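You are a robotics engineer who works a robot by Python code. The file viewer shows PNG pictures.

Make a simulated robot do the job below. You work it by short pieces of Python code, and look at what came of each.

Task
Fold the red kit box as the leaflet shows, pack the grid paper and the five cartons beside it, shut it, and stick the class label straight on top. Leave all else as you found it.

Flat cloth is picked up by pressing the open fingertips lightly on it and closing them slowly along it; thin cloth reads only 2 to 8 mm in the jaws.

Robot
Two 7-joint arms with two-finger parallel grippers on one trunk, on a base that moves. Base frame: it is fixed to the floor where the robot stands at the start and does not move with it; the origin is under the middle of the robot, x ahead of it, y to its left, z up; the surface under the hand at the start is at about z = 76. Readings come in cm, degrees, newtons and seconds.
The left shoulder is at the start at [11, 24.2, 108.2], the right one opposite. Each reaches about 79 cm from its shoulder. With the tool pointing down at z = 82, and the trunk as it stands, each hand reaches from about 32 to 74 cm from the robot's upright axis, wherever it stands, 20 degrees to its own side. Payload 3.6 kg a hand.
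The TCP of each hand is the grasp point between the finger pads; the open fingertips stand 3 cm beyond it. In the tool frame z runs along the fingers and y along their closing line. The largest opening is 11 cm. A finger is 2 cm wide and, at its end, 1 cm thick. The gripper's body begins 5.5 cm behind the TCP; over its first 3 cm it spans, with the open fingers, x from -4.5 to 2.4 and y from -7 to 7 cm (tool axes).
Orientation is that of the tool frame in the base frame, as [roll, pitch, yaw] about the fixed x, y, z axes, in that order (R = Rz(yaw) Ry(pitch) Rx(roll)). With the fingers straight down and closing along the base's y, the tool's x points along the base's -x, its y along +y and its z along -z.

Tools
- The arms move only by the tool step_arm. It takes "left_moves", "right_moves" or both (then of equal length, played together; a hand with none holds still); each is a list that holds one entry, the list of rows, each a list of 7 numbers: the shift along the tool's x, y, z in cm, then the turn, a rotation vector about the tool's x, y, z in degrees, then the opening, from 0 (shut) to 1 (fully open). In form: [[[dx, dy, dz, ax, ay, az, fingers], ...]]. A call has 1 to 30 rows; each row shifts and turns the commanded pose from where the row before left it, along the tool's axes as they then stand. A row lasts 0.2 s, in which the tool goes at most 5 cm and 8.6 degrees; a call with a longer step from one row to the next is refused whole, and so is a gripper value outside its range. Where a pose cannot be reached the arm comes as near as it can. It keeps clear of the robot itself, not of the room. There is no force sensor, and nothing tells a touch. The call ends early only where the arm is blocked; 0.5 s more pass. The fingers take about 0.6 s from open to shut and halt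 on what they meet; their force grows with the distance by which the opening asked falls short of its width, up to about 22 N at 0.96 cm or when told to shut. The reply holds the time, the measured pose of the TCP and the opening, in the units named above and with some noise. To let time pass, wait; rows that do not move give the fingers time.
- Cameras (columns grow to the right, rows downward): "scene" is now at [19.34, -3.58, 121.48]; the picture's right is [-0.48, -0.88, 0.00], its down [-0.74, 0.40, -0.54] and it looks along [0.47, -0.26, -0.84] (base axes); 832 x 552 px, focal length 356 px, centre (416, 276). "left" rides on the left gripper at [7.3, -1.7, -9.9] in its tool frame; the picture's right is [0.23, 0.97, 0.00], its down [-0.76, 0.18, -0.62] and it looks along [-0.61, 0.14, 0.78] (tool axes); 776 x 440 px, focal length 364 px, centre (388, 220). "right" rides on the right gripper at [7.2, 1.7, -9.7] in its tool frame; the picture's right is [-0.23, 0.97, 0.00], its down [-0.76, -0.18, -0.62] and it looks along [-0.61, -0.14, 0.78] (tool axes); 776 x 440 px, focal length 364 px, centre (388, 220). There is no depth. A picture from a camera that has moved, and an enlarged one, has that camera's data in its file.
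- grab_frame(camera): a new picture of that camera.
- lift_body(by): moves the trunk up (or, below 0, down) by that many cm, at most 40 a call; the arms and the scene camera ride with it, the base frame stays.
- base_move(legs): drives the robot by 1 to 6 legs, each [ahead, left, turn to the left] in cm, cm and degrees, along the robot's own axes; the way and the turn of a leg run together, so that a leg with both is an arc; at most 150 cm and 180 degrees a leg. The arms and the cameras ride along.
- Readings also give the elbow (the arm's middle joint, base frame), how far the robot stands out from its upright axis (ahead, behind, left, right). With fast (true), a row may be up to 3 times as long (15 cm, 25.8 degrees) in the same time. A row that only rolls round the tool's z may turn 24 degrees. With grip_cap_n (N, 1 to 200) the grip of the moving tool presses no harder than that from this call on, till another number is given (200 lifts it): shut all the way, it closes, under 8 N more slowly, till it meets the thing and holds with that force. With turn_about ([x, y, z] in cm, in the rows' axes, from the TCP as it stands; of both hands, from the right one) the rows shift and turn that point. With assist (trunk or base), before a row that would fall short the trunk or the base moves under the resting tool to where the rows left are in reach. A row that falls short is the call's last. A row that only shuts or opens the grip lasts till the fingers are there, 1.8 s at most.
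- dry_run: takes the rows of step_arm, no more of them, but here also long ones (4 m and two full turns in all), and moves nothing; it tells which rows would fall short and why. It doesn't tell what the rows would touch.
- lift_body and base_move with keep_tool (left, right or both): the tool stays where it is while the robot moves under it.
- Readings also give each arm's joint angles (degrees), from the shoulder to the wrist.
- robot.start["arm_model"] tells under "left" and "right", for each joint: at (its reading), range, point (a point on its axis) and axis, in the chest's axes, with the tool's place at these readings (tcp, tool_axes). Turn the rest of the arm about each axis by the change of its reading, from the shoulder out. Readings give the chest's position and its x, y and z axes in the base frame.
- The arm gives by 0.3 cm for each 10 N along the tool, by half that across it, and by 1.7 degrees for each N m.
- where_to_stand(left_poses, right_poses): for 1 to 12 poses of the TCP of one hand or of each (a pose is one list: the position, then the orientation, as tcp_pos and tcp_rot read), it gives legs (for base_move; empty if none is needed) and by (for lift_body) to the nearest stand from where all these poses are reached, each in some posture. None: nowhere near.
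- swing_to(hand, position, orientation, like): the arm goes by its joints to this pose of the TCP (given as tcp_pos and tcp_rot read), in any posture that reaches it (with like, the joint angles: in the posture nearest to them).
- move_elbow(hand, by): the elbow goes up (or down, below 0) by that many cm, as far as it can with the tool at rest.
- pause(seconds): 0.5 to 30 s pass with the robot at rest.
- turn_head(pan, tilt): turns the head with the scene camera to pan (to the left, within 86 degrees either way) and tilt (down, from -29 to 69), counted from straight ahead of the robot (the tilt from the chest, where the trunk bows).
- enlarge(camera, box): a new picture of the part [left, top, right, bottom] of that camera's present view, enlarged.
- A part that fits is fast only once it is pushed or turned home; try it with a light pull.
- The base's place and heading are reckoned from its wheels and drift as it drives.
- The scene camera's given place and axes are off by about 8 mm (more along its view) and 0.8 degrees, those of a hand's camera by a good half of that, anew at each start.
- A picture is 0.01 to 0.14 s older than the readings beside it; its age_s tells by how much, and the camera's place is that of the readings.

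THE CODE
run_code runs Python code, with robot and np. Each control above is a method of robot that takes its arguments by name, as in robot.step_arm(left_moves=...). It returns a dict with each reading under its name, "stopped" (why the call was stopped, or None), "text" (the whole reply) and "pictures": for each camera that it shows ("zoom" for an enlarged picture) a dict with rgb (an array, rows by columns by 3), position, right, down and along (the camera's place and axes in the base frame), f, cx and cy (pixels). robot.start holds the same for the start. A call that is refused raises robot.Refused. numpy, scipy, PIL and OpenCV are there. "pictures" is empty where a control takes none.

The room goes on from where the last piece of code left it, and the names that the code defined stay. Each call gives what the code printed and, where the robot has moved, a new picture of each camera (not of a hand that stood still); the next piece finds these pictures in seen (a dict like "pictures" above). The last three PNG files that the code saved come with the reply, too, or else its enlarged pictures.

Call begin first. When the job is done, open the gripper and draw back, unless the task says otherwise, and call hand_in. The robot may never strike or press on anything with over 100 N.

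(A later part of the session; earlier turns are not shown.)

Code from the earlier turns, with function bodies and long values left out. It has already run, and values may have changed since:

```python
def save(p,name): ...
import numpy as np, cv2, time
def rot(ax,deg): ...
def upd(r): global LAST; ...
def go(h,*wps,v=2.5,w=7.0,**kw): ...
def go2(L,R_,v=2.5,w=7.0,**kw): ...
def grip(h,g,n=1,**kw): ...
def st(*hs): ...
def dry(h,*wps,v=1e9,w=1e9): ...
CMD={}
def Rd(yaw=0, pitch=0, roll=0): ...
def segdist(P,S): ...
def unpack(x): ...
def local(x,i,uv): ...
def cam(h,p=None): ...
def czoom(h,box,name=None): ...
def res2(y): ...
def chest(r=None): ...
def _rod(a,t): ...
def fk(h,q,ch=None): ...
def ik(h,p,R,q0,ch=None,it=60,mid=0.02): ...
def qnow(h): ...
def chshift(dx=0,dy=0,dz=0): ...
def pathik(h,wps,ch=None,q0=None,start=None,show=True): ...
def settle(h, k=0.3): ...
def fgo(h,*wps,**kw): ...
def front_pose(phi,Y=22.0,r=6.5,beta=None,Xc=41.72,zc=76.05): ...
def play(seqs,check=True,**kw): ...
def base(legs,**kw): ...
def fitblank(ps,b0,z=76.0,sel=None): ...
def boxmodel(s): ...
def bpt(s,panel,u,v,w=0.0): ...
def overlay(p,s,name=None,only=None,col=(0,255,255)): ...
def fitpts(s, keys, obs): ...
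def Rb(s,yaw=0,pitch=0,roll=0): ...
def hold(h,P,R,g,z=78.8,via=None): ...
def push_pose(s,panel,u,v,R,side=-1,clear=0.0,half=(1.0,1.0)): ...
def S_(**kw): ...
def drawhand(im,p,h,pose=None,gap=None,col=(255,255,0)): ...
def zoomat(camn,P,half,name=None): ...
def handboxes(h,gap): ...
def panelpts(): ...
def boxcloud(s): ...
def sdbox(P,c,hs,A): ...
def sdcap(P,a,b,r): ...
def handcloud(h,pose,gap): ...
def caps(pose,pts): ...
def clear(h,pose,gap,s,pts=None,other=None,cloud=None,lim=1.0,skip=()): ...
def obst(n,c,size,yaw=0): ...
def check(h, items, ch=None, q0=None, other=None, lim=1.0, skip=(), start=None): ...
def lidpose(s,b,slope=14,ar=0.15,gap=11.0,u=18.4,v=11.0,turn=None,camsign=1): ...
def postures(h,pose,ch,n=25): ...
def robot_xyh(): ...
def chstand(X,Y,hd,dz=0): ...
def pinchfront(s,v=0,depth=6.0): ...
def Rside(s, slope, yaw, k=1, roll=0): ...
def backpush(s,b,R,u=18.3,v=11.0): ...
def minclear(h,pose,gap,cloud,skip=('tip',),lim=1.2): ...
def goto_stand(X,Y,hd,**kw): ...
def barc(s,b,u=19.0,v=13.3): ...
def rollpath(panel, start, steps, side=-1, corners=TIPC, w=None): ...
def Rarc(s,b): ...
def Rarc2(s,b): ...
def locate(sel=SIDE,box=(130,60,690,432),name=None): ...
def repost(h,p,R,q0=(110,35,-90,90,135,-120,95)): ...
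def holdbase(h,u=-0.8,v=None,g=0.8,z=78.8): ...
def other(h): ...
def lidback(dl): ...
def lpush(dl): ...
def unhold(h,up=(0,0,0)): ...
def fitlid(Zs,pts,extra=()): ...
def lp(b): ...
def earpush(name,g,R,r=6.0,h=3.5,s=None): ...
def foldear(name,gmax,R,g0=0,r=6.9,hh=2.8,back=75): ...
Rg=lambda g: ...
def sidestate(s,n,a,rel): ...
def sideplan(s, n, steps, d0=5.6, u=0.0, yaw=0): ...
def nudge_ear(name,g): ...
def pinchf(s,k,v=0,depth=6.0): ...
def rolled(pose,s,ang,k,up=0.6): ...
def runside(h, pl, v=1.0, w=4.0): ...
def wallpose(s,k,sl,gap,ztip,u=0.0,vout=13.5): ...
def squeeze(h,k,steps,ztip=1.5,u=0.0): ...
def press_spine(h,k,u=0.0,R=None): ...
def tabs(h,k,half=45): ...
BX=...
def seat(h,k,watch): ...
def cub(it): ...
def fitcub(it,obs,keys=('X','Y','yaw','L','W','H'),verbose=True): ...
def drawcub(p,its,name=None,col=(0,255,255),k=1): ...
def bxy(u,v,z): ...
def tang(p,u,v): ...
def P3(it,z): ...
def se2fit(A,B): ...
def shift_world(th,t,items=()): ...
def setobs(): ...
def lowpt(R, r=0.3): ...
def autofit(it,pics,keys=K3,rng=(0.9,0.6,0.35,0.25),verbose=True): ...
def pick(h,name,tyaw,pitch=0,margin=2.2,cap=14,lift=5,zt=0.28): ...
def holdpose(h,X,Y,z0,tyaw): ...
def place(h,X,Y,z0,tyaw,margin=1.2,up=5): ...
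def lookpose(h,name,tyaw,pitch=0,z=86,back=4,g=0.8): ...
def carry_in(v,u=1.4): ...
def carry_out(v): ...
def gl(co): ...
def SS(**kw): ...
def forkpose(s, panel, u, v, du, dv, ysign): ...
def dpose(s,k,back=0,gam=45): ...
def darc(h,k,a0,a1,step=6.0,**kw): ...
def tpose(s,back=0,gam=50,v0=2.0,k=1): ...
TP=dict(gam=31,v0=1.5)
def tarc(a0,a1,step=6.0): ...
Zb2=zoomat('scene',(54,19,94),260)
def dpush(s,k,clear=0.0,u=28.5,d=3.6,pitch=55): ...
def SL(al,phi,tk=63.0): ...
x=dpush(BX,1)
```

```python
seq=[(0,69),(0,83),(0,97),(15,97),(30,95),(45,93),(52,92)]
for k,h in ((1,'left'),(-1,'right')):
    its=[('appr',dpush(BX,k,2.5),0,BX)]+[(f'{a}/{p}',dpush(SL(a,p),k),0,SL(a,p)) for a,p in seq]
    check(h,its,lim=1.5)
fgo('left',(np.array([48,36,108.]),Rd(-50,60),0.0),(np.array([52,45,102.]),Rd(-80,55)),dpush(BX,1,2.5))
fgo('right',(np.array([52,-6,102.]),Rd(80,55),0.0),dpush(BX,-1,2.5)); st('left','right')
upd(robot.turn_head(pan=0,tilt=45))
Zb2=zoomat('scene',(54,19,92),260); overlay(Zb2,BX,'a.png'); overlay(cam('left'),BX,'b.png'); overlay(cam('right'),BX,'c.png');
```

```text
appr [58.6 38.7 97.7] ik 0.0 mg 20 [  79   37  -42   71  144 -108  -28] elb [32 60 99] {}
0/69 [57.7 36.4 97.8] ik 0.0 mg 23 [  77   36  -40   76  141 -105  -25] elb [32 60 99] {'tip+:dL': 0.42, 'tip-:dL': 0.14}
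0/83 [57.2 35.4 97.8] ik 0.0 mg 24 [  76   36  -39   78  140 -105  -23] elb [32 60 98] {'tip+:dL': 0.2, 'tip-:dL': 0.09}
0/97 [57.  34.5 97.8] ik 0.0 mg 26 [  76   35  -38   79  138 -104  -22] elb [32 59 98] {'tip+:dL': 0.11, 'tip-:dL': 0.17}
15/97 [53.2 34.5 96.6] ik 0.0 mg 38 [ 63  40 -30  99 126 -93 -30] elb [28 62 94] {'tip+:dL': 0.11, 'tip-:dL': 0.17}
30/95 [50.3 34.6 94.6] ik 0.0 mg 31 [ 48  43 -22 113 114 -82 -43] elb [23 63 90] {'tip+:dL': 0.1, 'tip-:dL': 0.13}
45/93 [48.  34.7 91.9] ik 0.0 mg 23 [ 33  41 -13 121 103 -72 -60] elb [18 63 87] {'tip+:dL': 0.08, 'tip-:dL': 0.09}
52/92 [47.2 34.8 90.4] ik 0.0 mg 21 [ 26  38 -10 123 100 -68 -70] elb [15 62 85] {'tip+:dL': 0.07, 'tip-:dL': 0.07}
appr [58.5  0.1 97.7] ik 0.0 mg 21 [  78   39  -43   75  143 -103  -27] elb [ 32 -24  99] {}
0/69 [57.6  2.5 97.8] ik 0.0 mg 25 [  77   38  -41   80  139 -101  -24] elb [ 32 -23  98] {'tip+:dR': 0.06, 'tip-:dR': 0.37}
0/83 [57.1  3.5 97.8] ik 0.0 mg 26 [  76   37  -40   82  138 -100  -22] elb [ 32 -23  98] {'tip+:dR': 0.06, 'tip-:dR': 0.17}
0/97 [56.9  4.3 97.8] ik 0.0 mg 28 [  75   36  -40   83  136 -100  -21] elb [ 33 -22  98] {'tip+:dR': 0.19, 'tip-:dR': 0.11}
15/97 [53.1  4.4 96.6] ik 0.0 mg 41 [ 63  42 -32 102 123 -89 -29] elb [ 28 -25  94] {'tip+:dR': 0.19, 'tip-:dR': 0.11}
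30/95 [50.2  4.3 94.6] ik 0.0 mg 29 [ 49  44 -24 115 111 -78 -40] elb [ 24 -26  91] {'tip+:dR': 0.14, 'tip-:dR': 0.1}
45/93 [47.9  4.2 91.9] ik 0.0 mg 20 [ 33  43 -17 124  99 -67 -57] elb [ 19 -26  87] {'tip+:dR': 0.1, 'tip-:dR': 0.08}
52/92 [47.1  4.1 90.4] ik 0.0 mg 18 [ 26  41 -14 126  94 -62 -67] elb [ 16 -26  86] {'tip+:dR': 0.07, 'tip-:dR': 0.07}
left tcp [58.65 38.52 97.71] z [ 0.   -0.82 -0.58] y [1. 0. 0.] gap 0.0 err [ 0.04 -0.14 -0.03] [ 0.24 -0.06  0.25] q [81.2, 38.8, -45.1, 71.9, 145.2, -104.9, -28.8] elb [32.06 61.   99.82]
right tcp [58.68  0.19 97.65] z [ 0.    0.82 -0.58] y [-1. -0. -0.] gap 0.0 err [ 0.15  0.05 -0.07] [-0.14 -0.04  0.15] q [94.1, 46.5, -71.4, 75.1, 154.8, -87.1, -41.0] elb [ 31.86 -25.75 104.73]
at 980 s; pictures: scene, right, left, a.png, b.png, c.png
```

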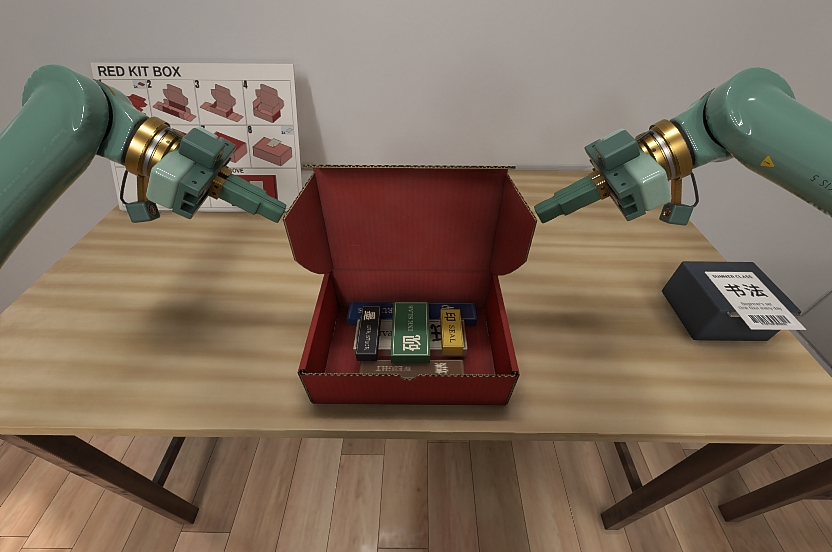

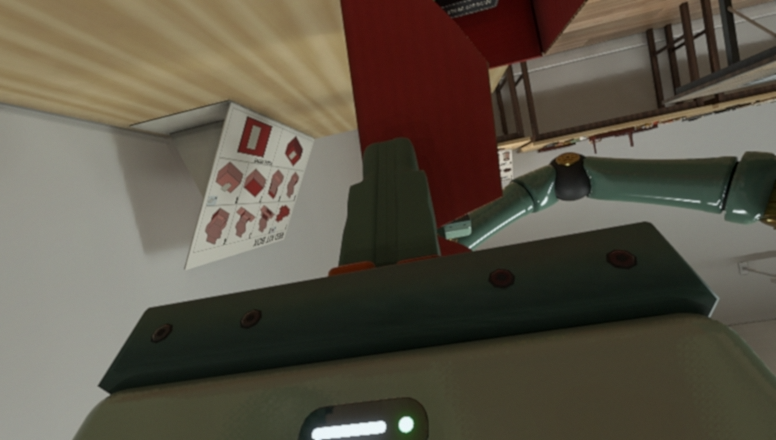

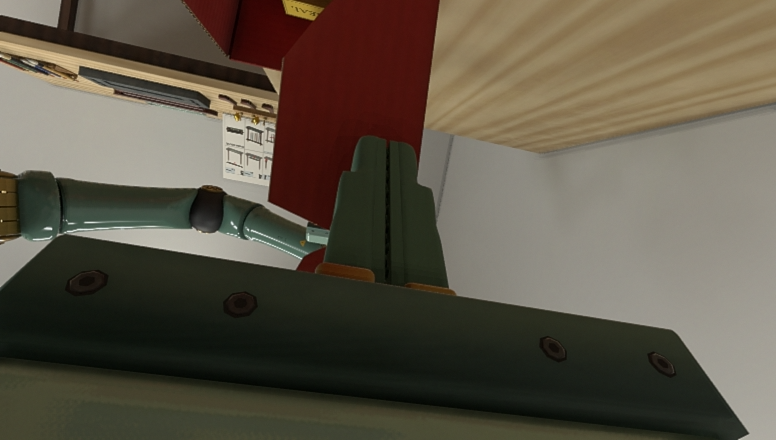

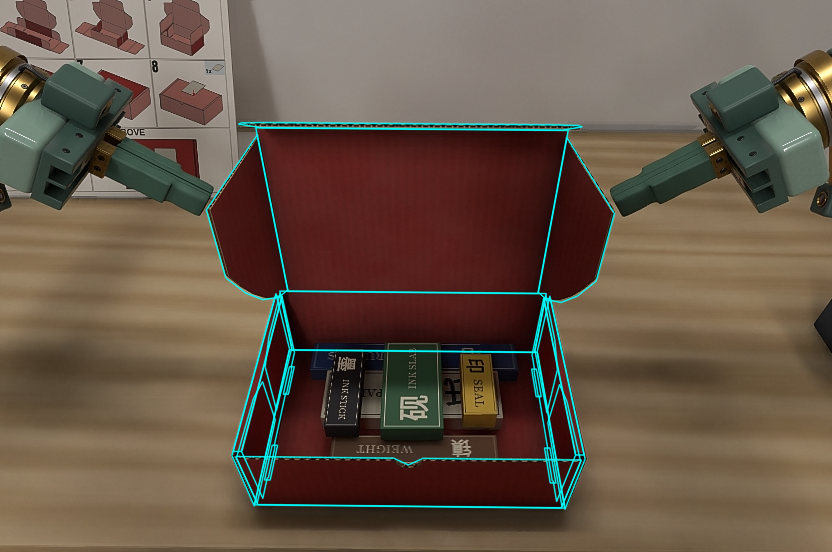

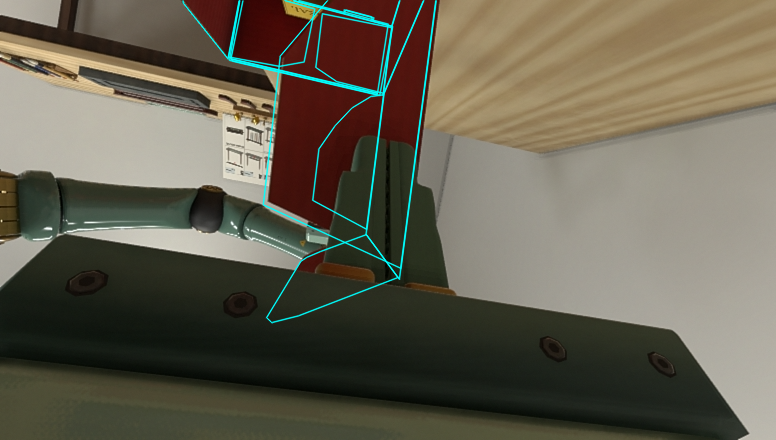

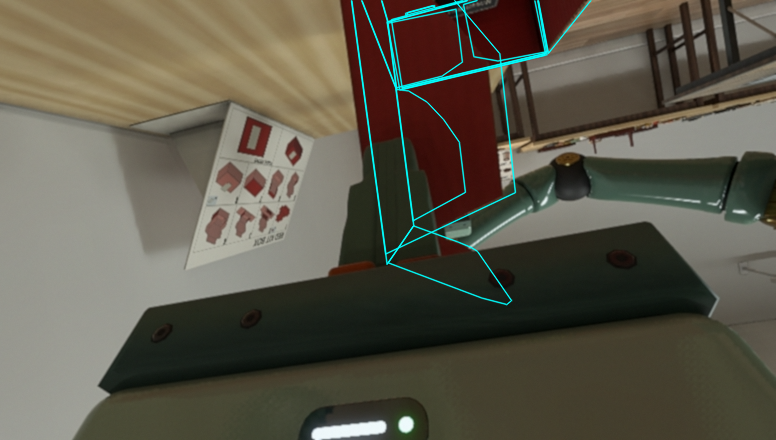

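```python
def both(states,**kw):
    go2([dpush(s,1) for s in states],[dpush(s,-1) for s in states],**kw)
both([SL(0,69)],v=0.8)
both([SL(0,p) for p in (76,83,90,97)],v=0.4); st('left','right')
Zb2=zoomat('scene',(54,19,92),200); overlay(Zb2,SL(0,97),'a.png'); save(Zb2,'b.png')
```

```text
left tcp [57.18 34.57 98.05] z [-0.   -0.82 -0.58] y [ 1. -0.  0.] gap 0.0 err [0.17 0.06 0.21] [ 0.3  -0.06  0.08] q [79.9, 37.7, -45.5, 79.4, 140.7, -99.2, -24.9] elb [32.17 60.6  99.01]
right tcp [57.03  4.29 97.85] z [ 0.    0.82 -0.58] y [-1.  0. -0.] gap 0.0 err [ 0.13 -0.06  0.01] [-0.3  -0.11  0.04] q [93.6, 45.8, -71.5, 83.0, 149.3, -80.0, -36.8] elb [ 31.84 -25.68 104.63]
at 983 s; pictures: scene, right, left, a.png, b.png
```

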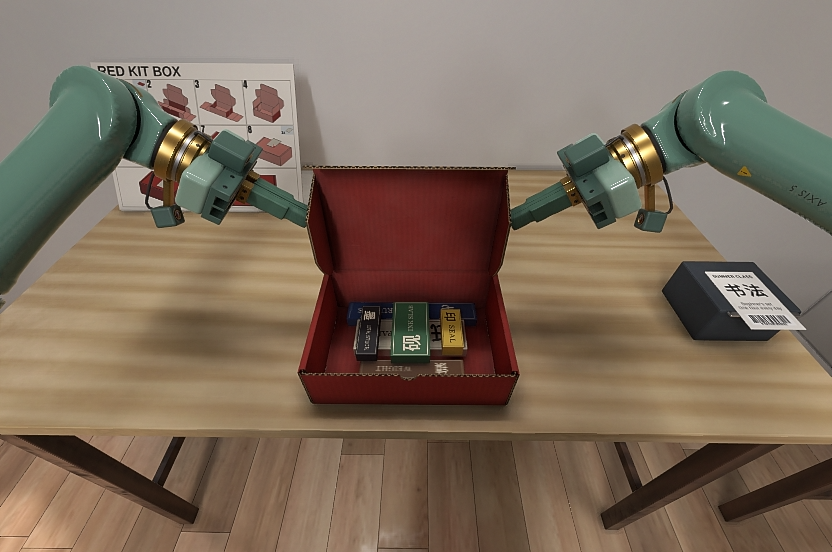

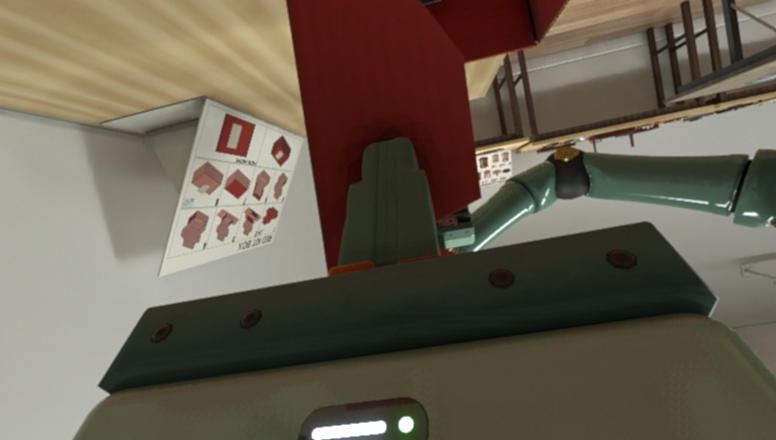

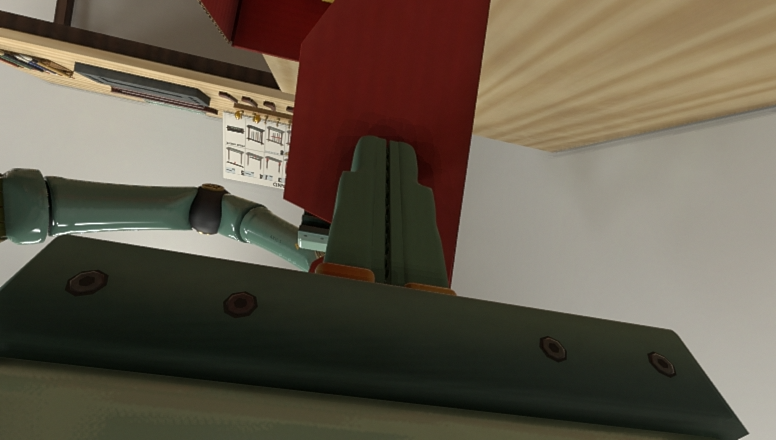

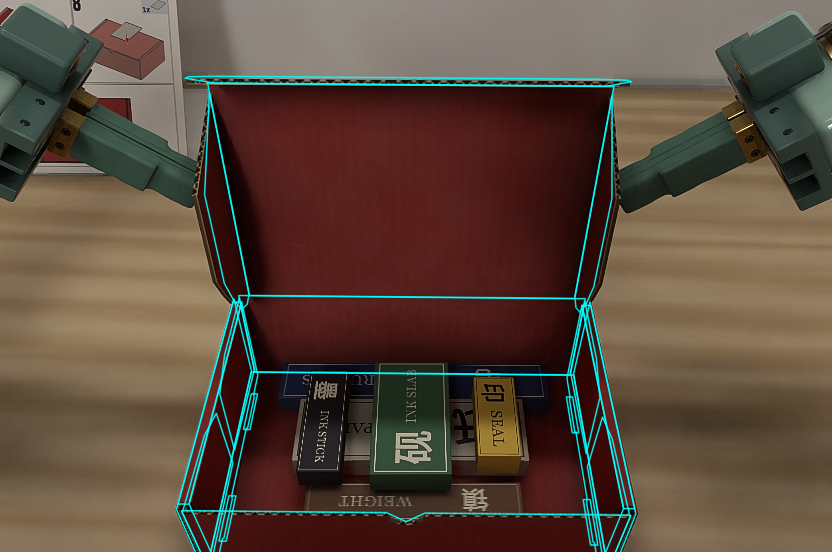

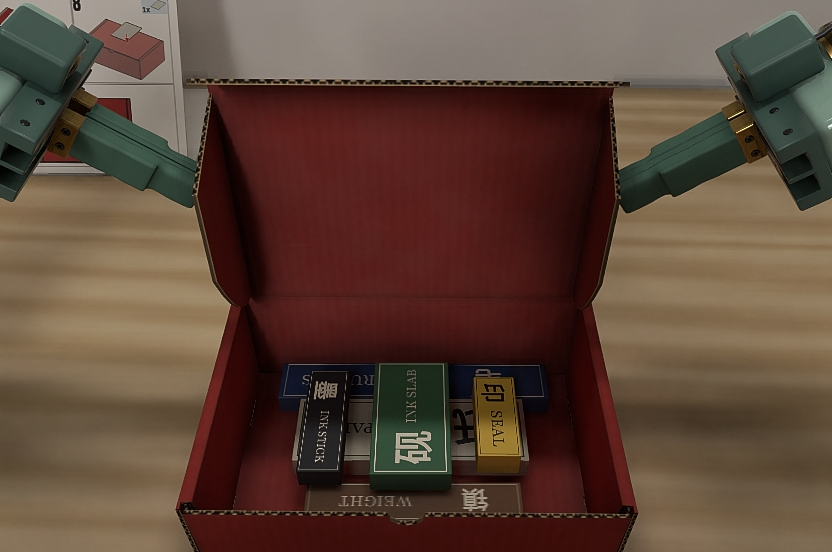

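```python
both([SL(0,100)],v=0.3)
both([SL(a,100) for a in (3,6,9,12,15,18)],v=0.5,w=2); st('left','right')
Zb2=zoomat('scene',(54,19,90),200); overlay(Zb2,SL(18,96),'a.png')
Z1=zoomat('scene',bxy(7,12,85),70,'b.png'); Z2=zoomat('scene',bxy(7,-12,85),70,'c.png')
```

```text
left tcp [52.84 34.44 96.33] z [ 0.17 -0.82 -0.55] y [ 0.95 -0.    0.31] gap 0.0 err [0.31 0.06 0.06] [ 0.05 -0.07 -0.03] q [65.3, 45.9, -37.4, 102.2, 125.3, -82.5, -36.4] elb [26.51 64.06 95.69]
right tcp [52.44  4.4  96.32] z [ 0.18  0.82 -0.54] y [-0.95  0.01 -0.31] gap 0.0 err [ 0.02 -0.11  0.05] [ 0.15  0.22 -0.23] q [84.5, 56.5, -66.8, 105.2, 130.9, -59.9, -46.2] elb [ 27.24 -30.15 102.47]
at 986 s; pictures: scene, right, left, a.png, b.png, c.png
```

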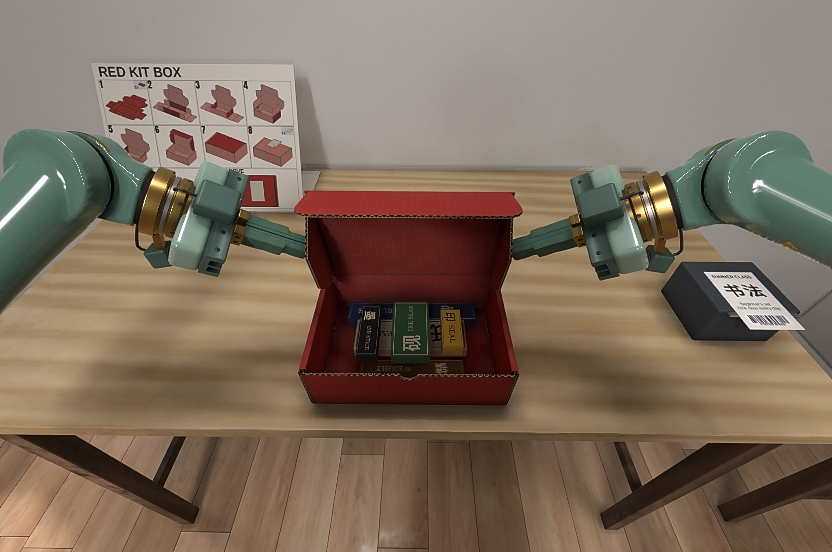

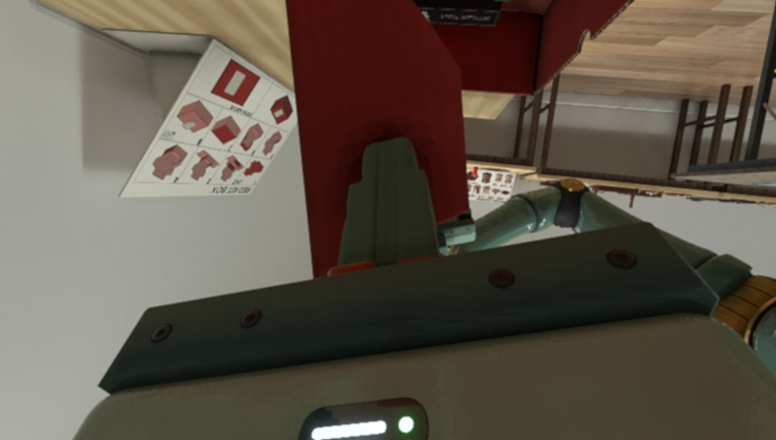

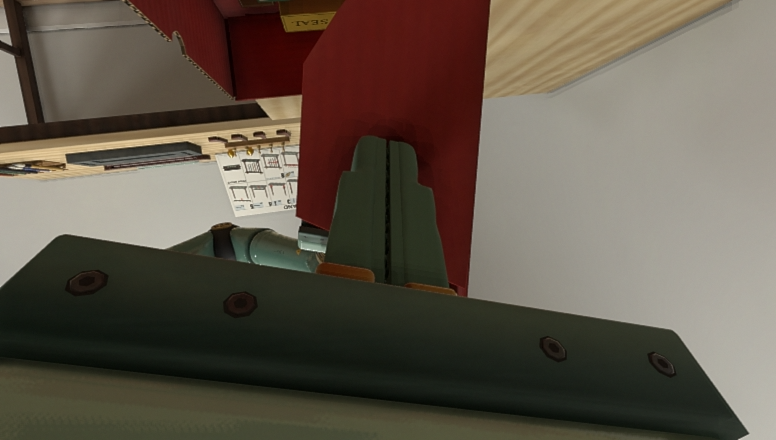

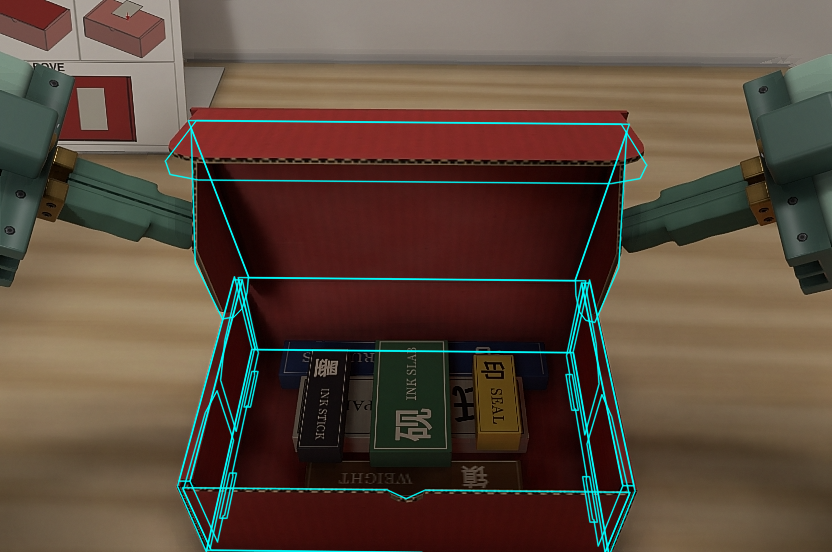

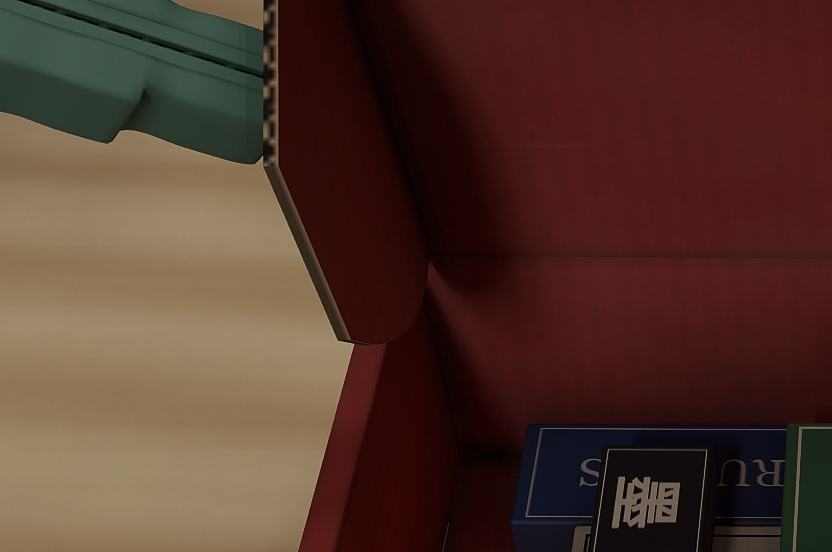

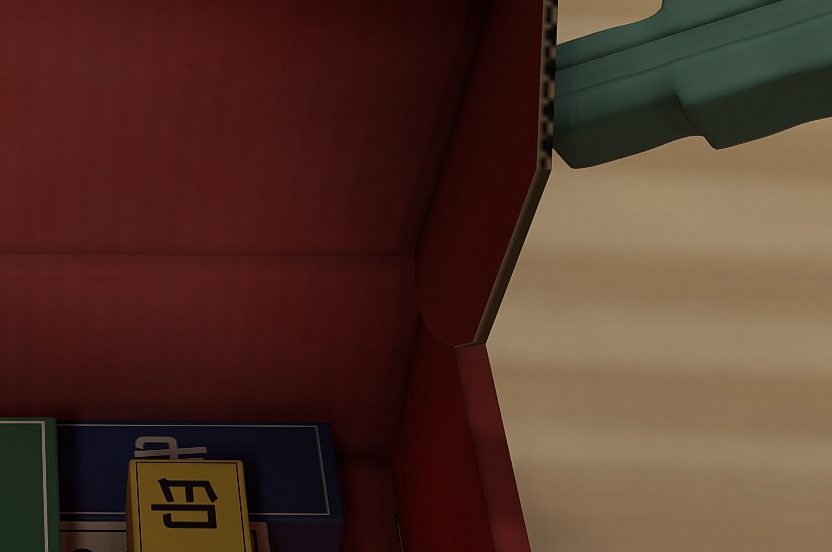

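```python
both([SL(a,100) for a in np.arange(21,40,3)],v=0.5,w=2); st('left','right')
Zb2=zoomat('scene',(52,19,88),200); overlay(Zb2,SL(37,96),'a.png'); save(Zb2,'b.png')
```

```text
left tcp [48.9  34.43 92.96] z [ 0.36 -0.82 -0.44] y [ 0.77 -0.    0.63] gap 0.0 err [ 0.14  0.04 -0.03] [-0.01 -0.21 -0.02] q [43.9, 49.8, -26.3, 118.4, 107.5, -64.8, -55.4] elb [19.92 65.95 91.49]
right tcp [48.72  4.52 93.02] z [ 0.36  0.82 -0.45] y [-0.78  0.   -0.63] gap 0.0 err [ 0.06 -0.01  0.03] [-0.    0.09 -0.09] q [72.6, 65.2, -66.3, 121.0, 107.3, -35.6, -60.2] elb [ 22.51 -32.63 101.21]
at 989 s; pictures: scene, right, left, a.png, b.png
```

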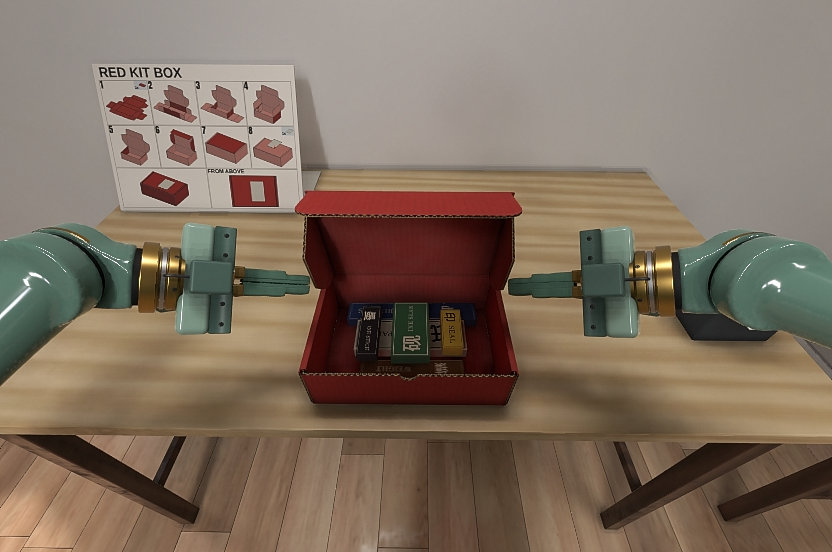

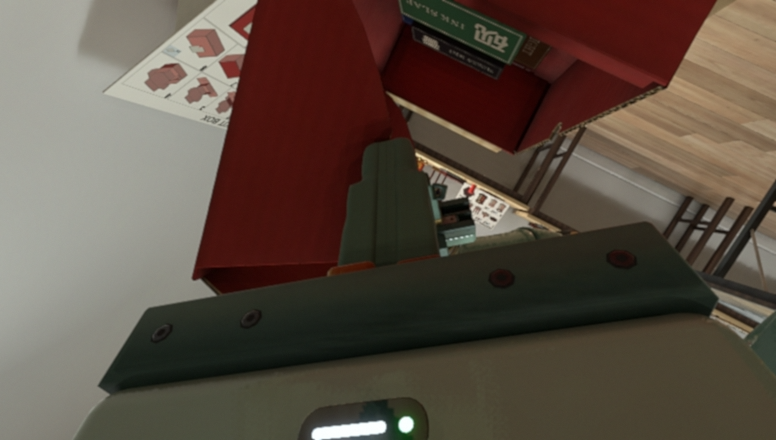

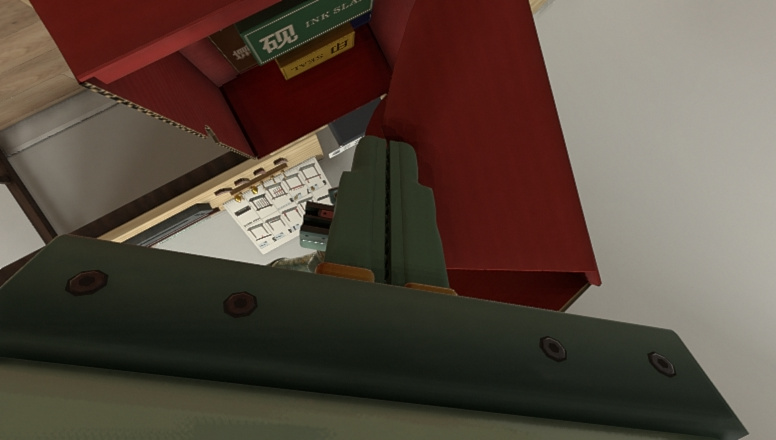

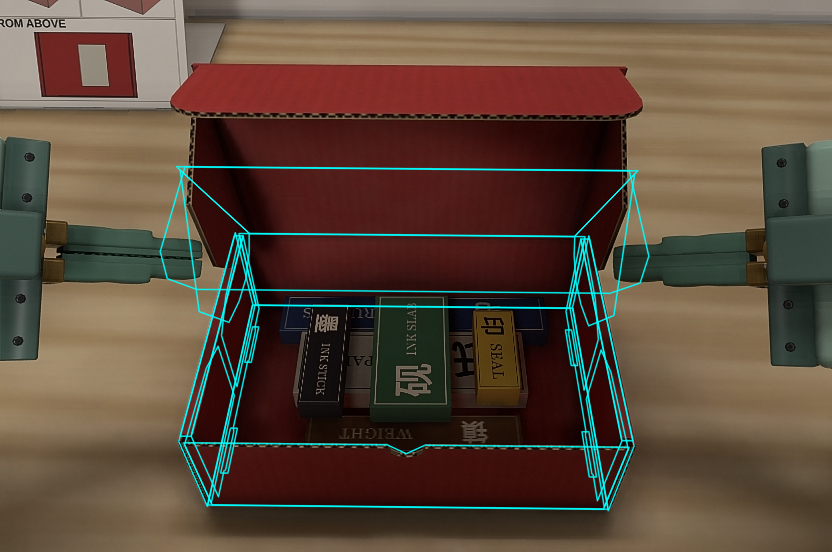

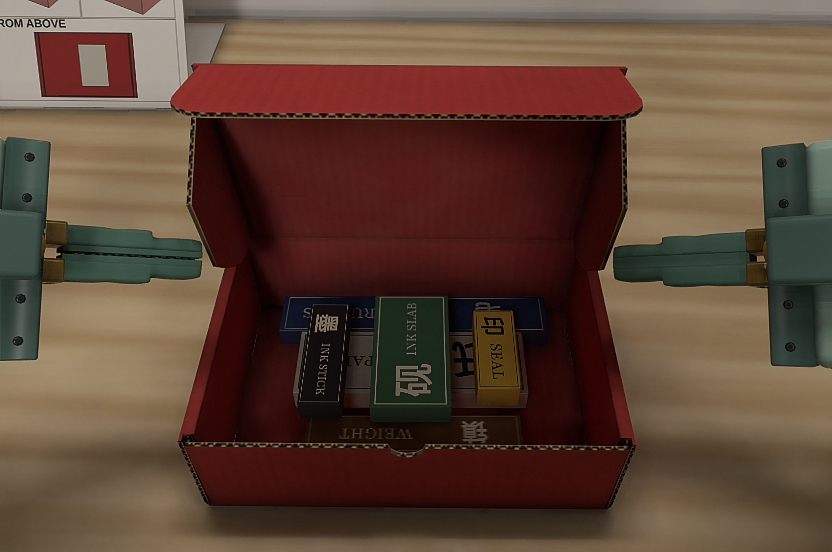

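```python
pl,Rl=CMD['left']; pr,Rr=CMD['right']
go2([(pl+[0,1.5,0],Rl)],[(pr+[0,-1.5,0],Rr)],v=0.4)
go2([(pl+[0,7,3],Rl)],[(pr+[0,-7,3],Rr)],v=1.5)
Zb2=zoomat('scene',(52,19,90),200); save(Zb2,'a.png')
Z1=zoomat('left',bxy(6,12,86),130,'b.png'); Z2=zoomat('right',bxy(6,-12,86),130,'c.png')
```

```text
at 992 s; pictures: scene, right, left, a.png, b.png, c.png
```

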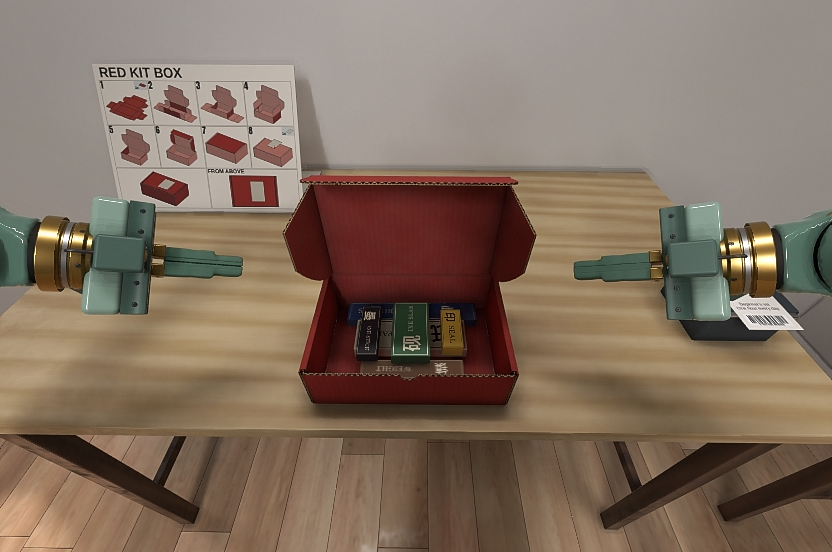

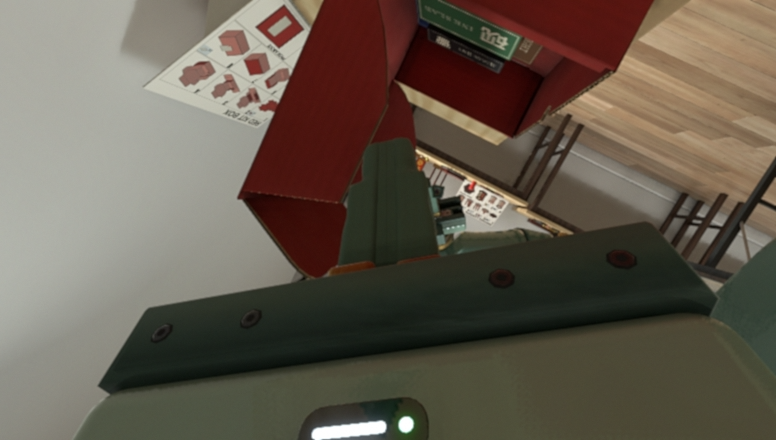

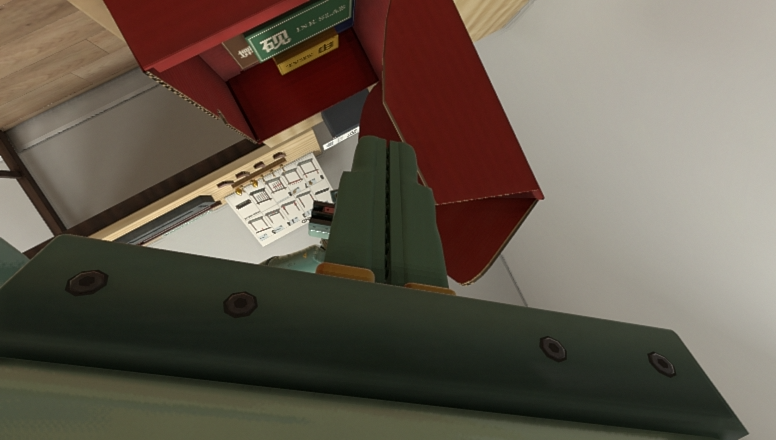

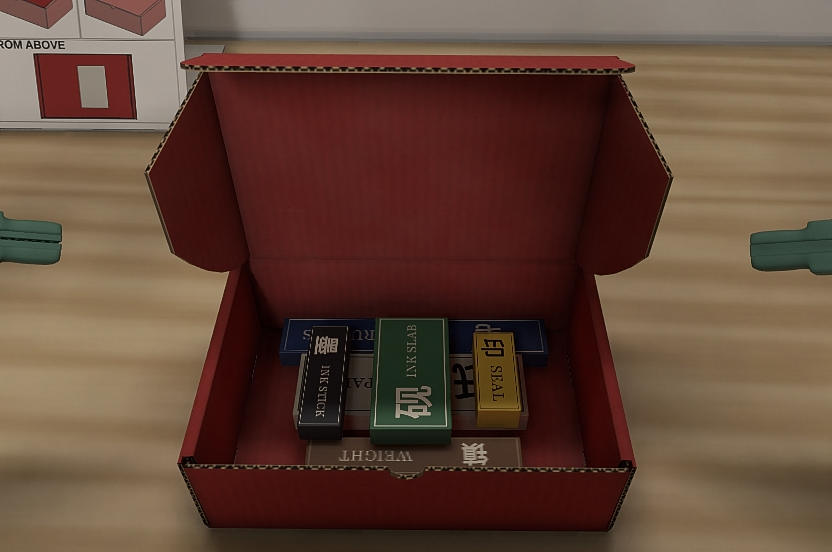

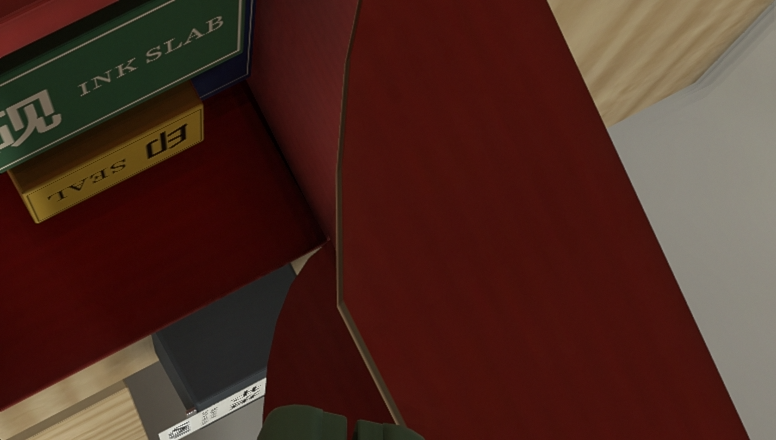

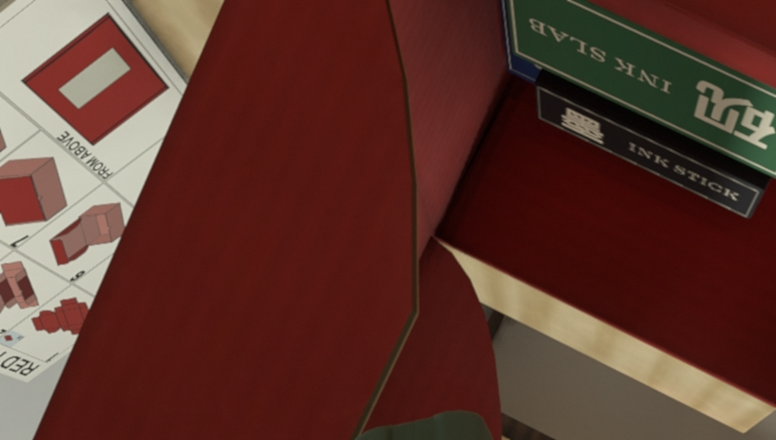

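```python
fgo('left',(bxy(5,24,90),Rd(-90,35),1.0)); fgo('right',(bxy(5,-24,90),Rd(90,35),1.0)); st('left','right')
Z1=zoomat('left',bxy(6.5,12.6,85.5),100,'b.png'); Z2=zoomat('right',bxy(6.5,-12.6,85.5),100,'c.png')
Z3=zoomat('scene',bxy(8,12,85),40,'a.png')
```

```text
left tcp [55.99 43.37 90.09] z [ 0.   -0.57 -0.82] y [ 1. -0.  0.] gap 10.94 err [ 0.1  -0.05  0.07] [-0.03 -0.22  0.04] q [77.6, 45.6, -50.8, 80.7, 133.4, -107.6, -27.0] elb [29.25 63.82 99.49]
right tcp [55.78 -4.7  90.04] z [-0.    0.57 -0.82] y [-1. -0.  0.] gap 10.99 err [ 0.07 -0.09  0.03] [-0.    0.06  0.18] q [92.3, 51.8, -76.3, 83.7, 139.2, -90.1, -35.2] elb [ 29.76 -27.96 104.72]
at 996 s; pictures: scene, right, left, b.png, c.png, a.png
```

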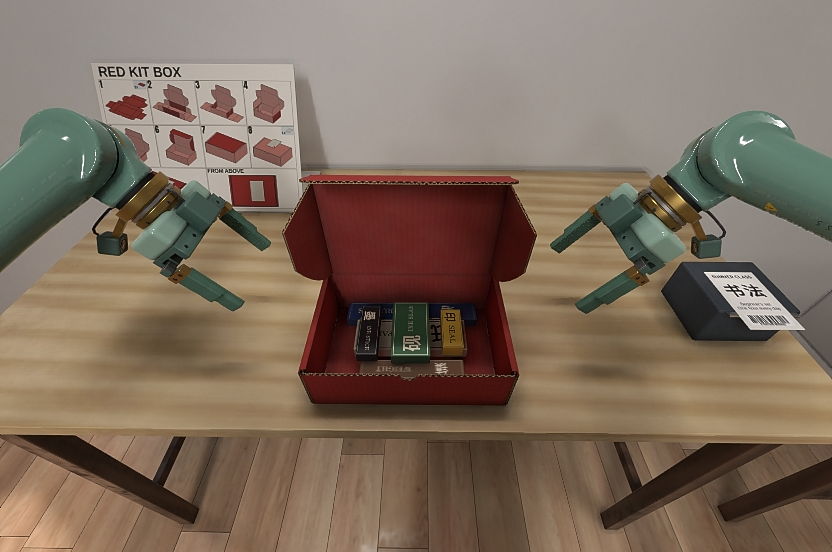

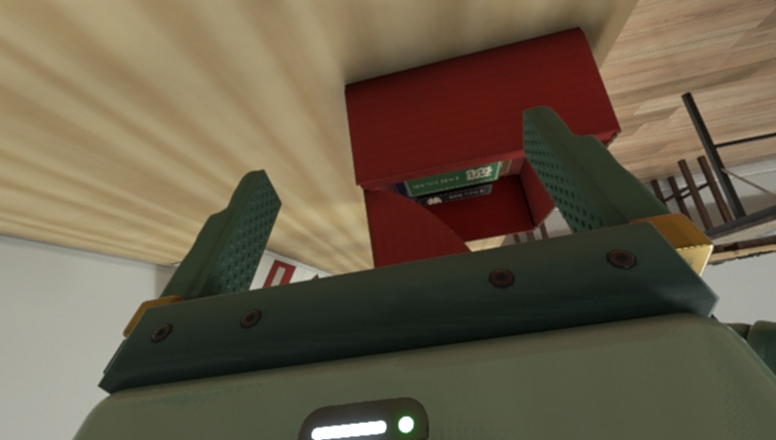

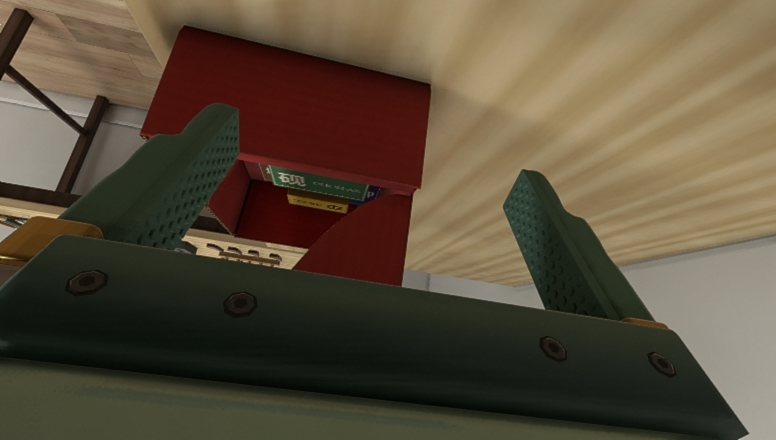

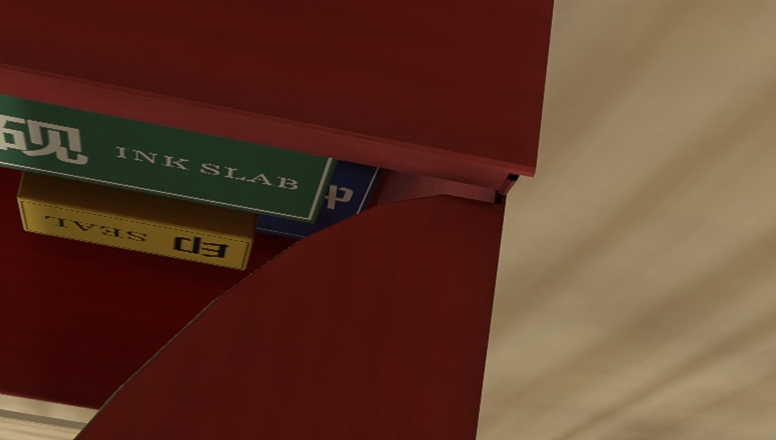

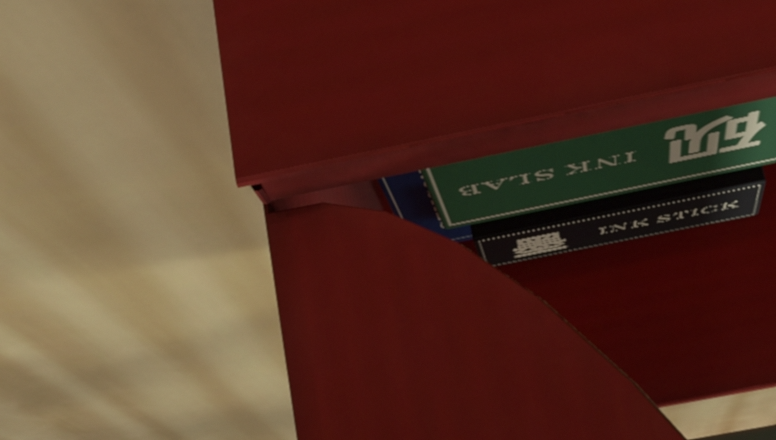

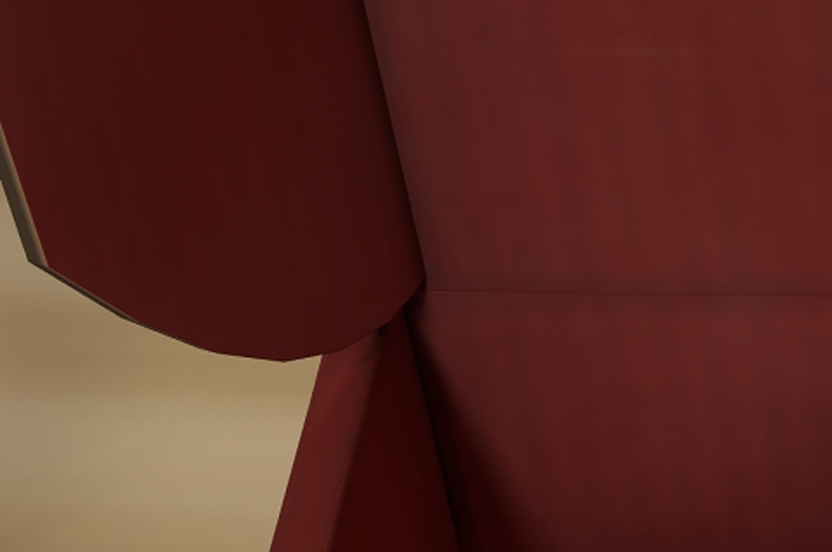

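```python
s0=SS(lid=5,b=89.5,dL=73,dR=73)
obs=[(Zb2,'dL',30.5,19.65,(147,173)),(Zb2,'dL',24.1,19.65,(172,253)),(Zb2,'dR',30.5,-19.65,(671,177)),(Zb2,'dR',24.1,-19.65,(648,258)),(Zb2,'lid',33.9,12.25,(194,57)),(Zb2,'lid',33.9,-12.25,(620,59)),(Zb2,'tuck',41.8,0,(408,72)),(Zb2,'lid',17.05,0,(413,261))]
s1=fitpts(s0,['lid','b','dL','dR','tuck'],obs)
overlay(cam('left'),s1,'a.png'); overlay(cam('right'),s1,'b.png'); overlay(Zb2,s1,'c.png')
def lidframe(s):
    O=bpt(s,'lid',17.05,0); es=bpt(s,'lid',18.05,0)-O; ev=bpt(s,'lid',17.05,1)-O; ed=bpt(s,'lid',17.05,0,1)-O
    return O,es,ev,ed
def hook(s,k,phi,g=5.6,rho=35,gam=48,sc=11.0,out=0.0,loose=0.0):
    O,es,ev,ed=lidframe(s); ew=k*ev; r,ga=np.radians([rho,gam])
    z=-(np.cos(ga)*es+np.sin(ga)*ew); t=-np.sin(ga)*es+np.cos(ga)*ew
    yf=np.cos(r)*ed+np.sin(r)*t; x=np.cos(r)*t-np.sin(r)*ed      # yf points to the front finger
    y=np.cross(z,x); R=np.column_stack([x,y,z])
    dF=-0.27+0.1+g*np.cos(r); wF=12.25+0.27+dF/np.tan(np.radians(phi))
    C=O+sc*es+dF*ed+(wF+out)*ew                                   # front fingertip's inner corner
    p=C-(3*z-x+yf*g/2)-yf*loose/2
    return p,R,(g+loose)/11
def SL(al,phi,tk=63.0):
    return SS(b=89.5,lid=al+86.56-89.5,dL=phi,dR=phi,tuck=tk)
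al0=s1['lid']+s1['b']-86.56; print('al0',al0)
seq=[(al0,74),(al0,96),(25,96),(40,96),(52,96),(58,96)]
for k,h in ((1,'left'),(-1,'right')):
    its=[('appr',hook(SL(al0,74),k,74,out=4,loose=1)[:2],6.6,SL(al0,74))]+[(f'{a:.0f}/{p}',hook(SL(a,p),k,p)[:2],5.6,SL(a,p)) for a,p in seq]
    check(h,its,lim=1.5)
```

```text
{'lid': -2.47, 'b': 92.33, 'dL': 71.81, 'dR': 71.05, 'tuck': 66.36} res [-1.3  0.4  0.5  3.1  1.3  0.7 -0.8  2.1  8.6 -2.6 -2.  -1.2 -1.5  0.  -1.2 -1. ]
al0 3.299999999999997
appr [58.5 38.7 98.3] ik 0.0 mg 23 [  82   36  -41   72  141 -114  -56] elb [ 33  60 100] {}
3/74 [58.1 34.9 98.1] ik 0.0 mg 27 [  81   33  -42   76  137 -110  -53] elb [33 59 99] {'tip+:dL': 0.05, 'tip+:lid': 0.05, 'fin+:dL': 1.4, 'fin+:lid': 1.41, 'tip-:dL': 0.27}
3/96 [58.1 33.2 98.1] ik 0.0 mg 29 [  81   31  -42   77  135 -108  -52] elb [34 58 99] {'tip+:tuck': 1.24, 'tip+:lid': 0.04, 'tip+:dL': 0.12, 'fin+:tuck': 1.03, 'fin+:lid': 0.04, 'fin+:dL': 0.04, 'tip-:dL': 0.4}
25/96 [53.1 33.2 96.6] ik 0.0 mg 39 [ 64  40 -32 105 115 -92 -62] elb [28 62 94] {'tip+:tuck': 1.24, 'tip+:lid': 0.04, 'tip+:dL': 0.12, 'fin+:tuck': 1.03, 'fin+:lid': 0.04, 'fin+:dL': 0.04, 'tip-:dL': 0.4}
40/96 [50.2 33.2 94.5] ik 0.0 mg 25 [ 49  42 -25 119 100 -80 -73] elb [23 63 90] {'tip+:tuck': 1.24, 'tip+:lid': 0.04, 'tip+:dL': 0.12, 'fin+:tuck': 1.03, 'fin+:lid': 0.04, 'fin+:dL': 0.04, 'tip-:dL': 0.4}
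52/96 [48.4 33.2 92.3] ik 0.0 mg 18 [ 36  41 -19 126  89 -70 -85] elb [19 63 87] {'tip+:tuck': 1.24, 'tip+:lid': 0.04, 'tip+:dL': 0.12, 'fin+:tuck': 1.03, 'fin+:lid': 0.04, 'fin+:dL': 0.04, 'tip-:dL': 0.4}
58/96 [47.6 33.2 91.1] ik 0.0 mg 16 [ 29  40 -17 128  83 -64 -94] elb [16 62 85] {'tip+:tuck': 1.24, 'tip+:lid': 0.04, 'tip+:dL': 0.12, 'fin+:tuck': 1.03, 'fin+:lid': 0.04, 'fin+:dL': 0.04, 'tip-:dL': 0.4}
appr [58.4  0.1 98.3] ik 0.0 mg 22 [  85   41  -51   76  142 -103  -59] elb [ 33 -24 102] {}
3/74 [58.   3.9 98.1] ik 0.0 mg 26 [  84   38  -51   79  138 -100  -56] elb [ 34 -22 101] {'tip+:dR': 0.29, 'tip-:lid': 0.07, 'tip-:dR': 0.05, 'fin-:lid': 1.41, 'fin-:dR': 1.4}
3/96 [58.   5.7 98.1] ik 0.0 mg 28 [  84   35  -50   80  136 -100  -54] elb [ 34 -21 101] {'tip+:dR': 0.35, 'tip-:tuck': 1.24, 'tip-:lid': 0.08, 'tip-:dR': 0.12, 'fin-:tuck': 1.03, 'fin-:lid': 0.04, 'fin-:dR': 0.04}
25/96 [53.   5.7 96.6] ik 0.0 mg 36 [ 69  45 -41 108 114 -81 -63] elb [ 29 -26  96] {'tip+:dR': 0.35, 'tip-:tuck': 1.24, 'tip-:lid': 0.08, 'tip-:dR': 0.12, 'fin-:tuck': 1.03, 'fin-:lid': 0.04, 'fin-:dR': 0.04}
40/96 [50.1  5.7 94.5] ik 0.0 mg 23 [ 55  50 -36 121  97 -68 -71] elb [ 24 -28  94] {'tip+:dR': 0.35, 'tip-:tuck': 1.24, 'tip-:lid': 0.08, 'tip-:dR': 0.12, 'fin-:tuck': 1.03, 'fin-:lid': 0.04, 'fin-:dR': 0.04}
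52/96 [48.3  5.7 92.3] ik 0.0 mg 16 [ 42  51 -31 128  82 -56 -80] elb [ 20 -29  91] {'tip+:dR': 0.35, 'tip-:tuck': 1.24, 'tip-:lid': 0.08, 'tip-:dR': 0.12, 'fin-:tuck': 1.03, 'fin-:lid': 0.04, 'fin-:dR': 0.04}
58/96 [47.5  5.7 91.1] ik 0.0 mg 14 [ 36  51 -30 130  74 -50 -85] elb [ 18 -29  90] {'tip+:dR': 0.35, 'tip-:tuck': 1.24, 'tip-:lid': 0.08, 'tip-:dR': 0.12, 'fin-:tuck': 1.03, 'fin-:lid': 0.04, 'fin-:dR': 0.04}
at 996 s; pictures: a.png, b.png, c.png
```

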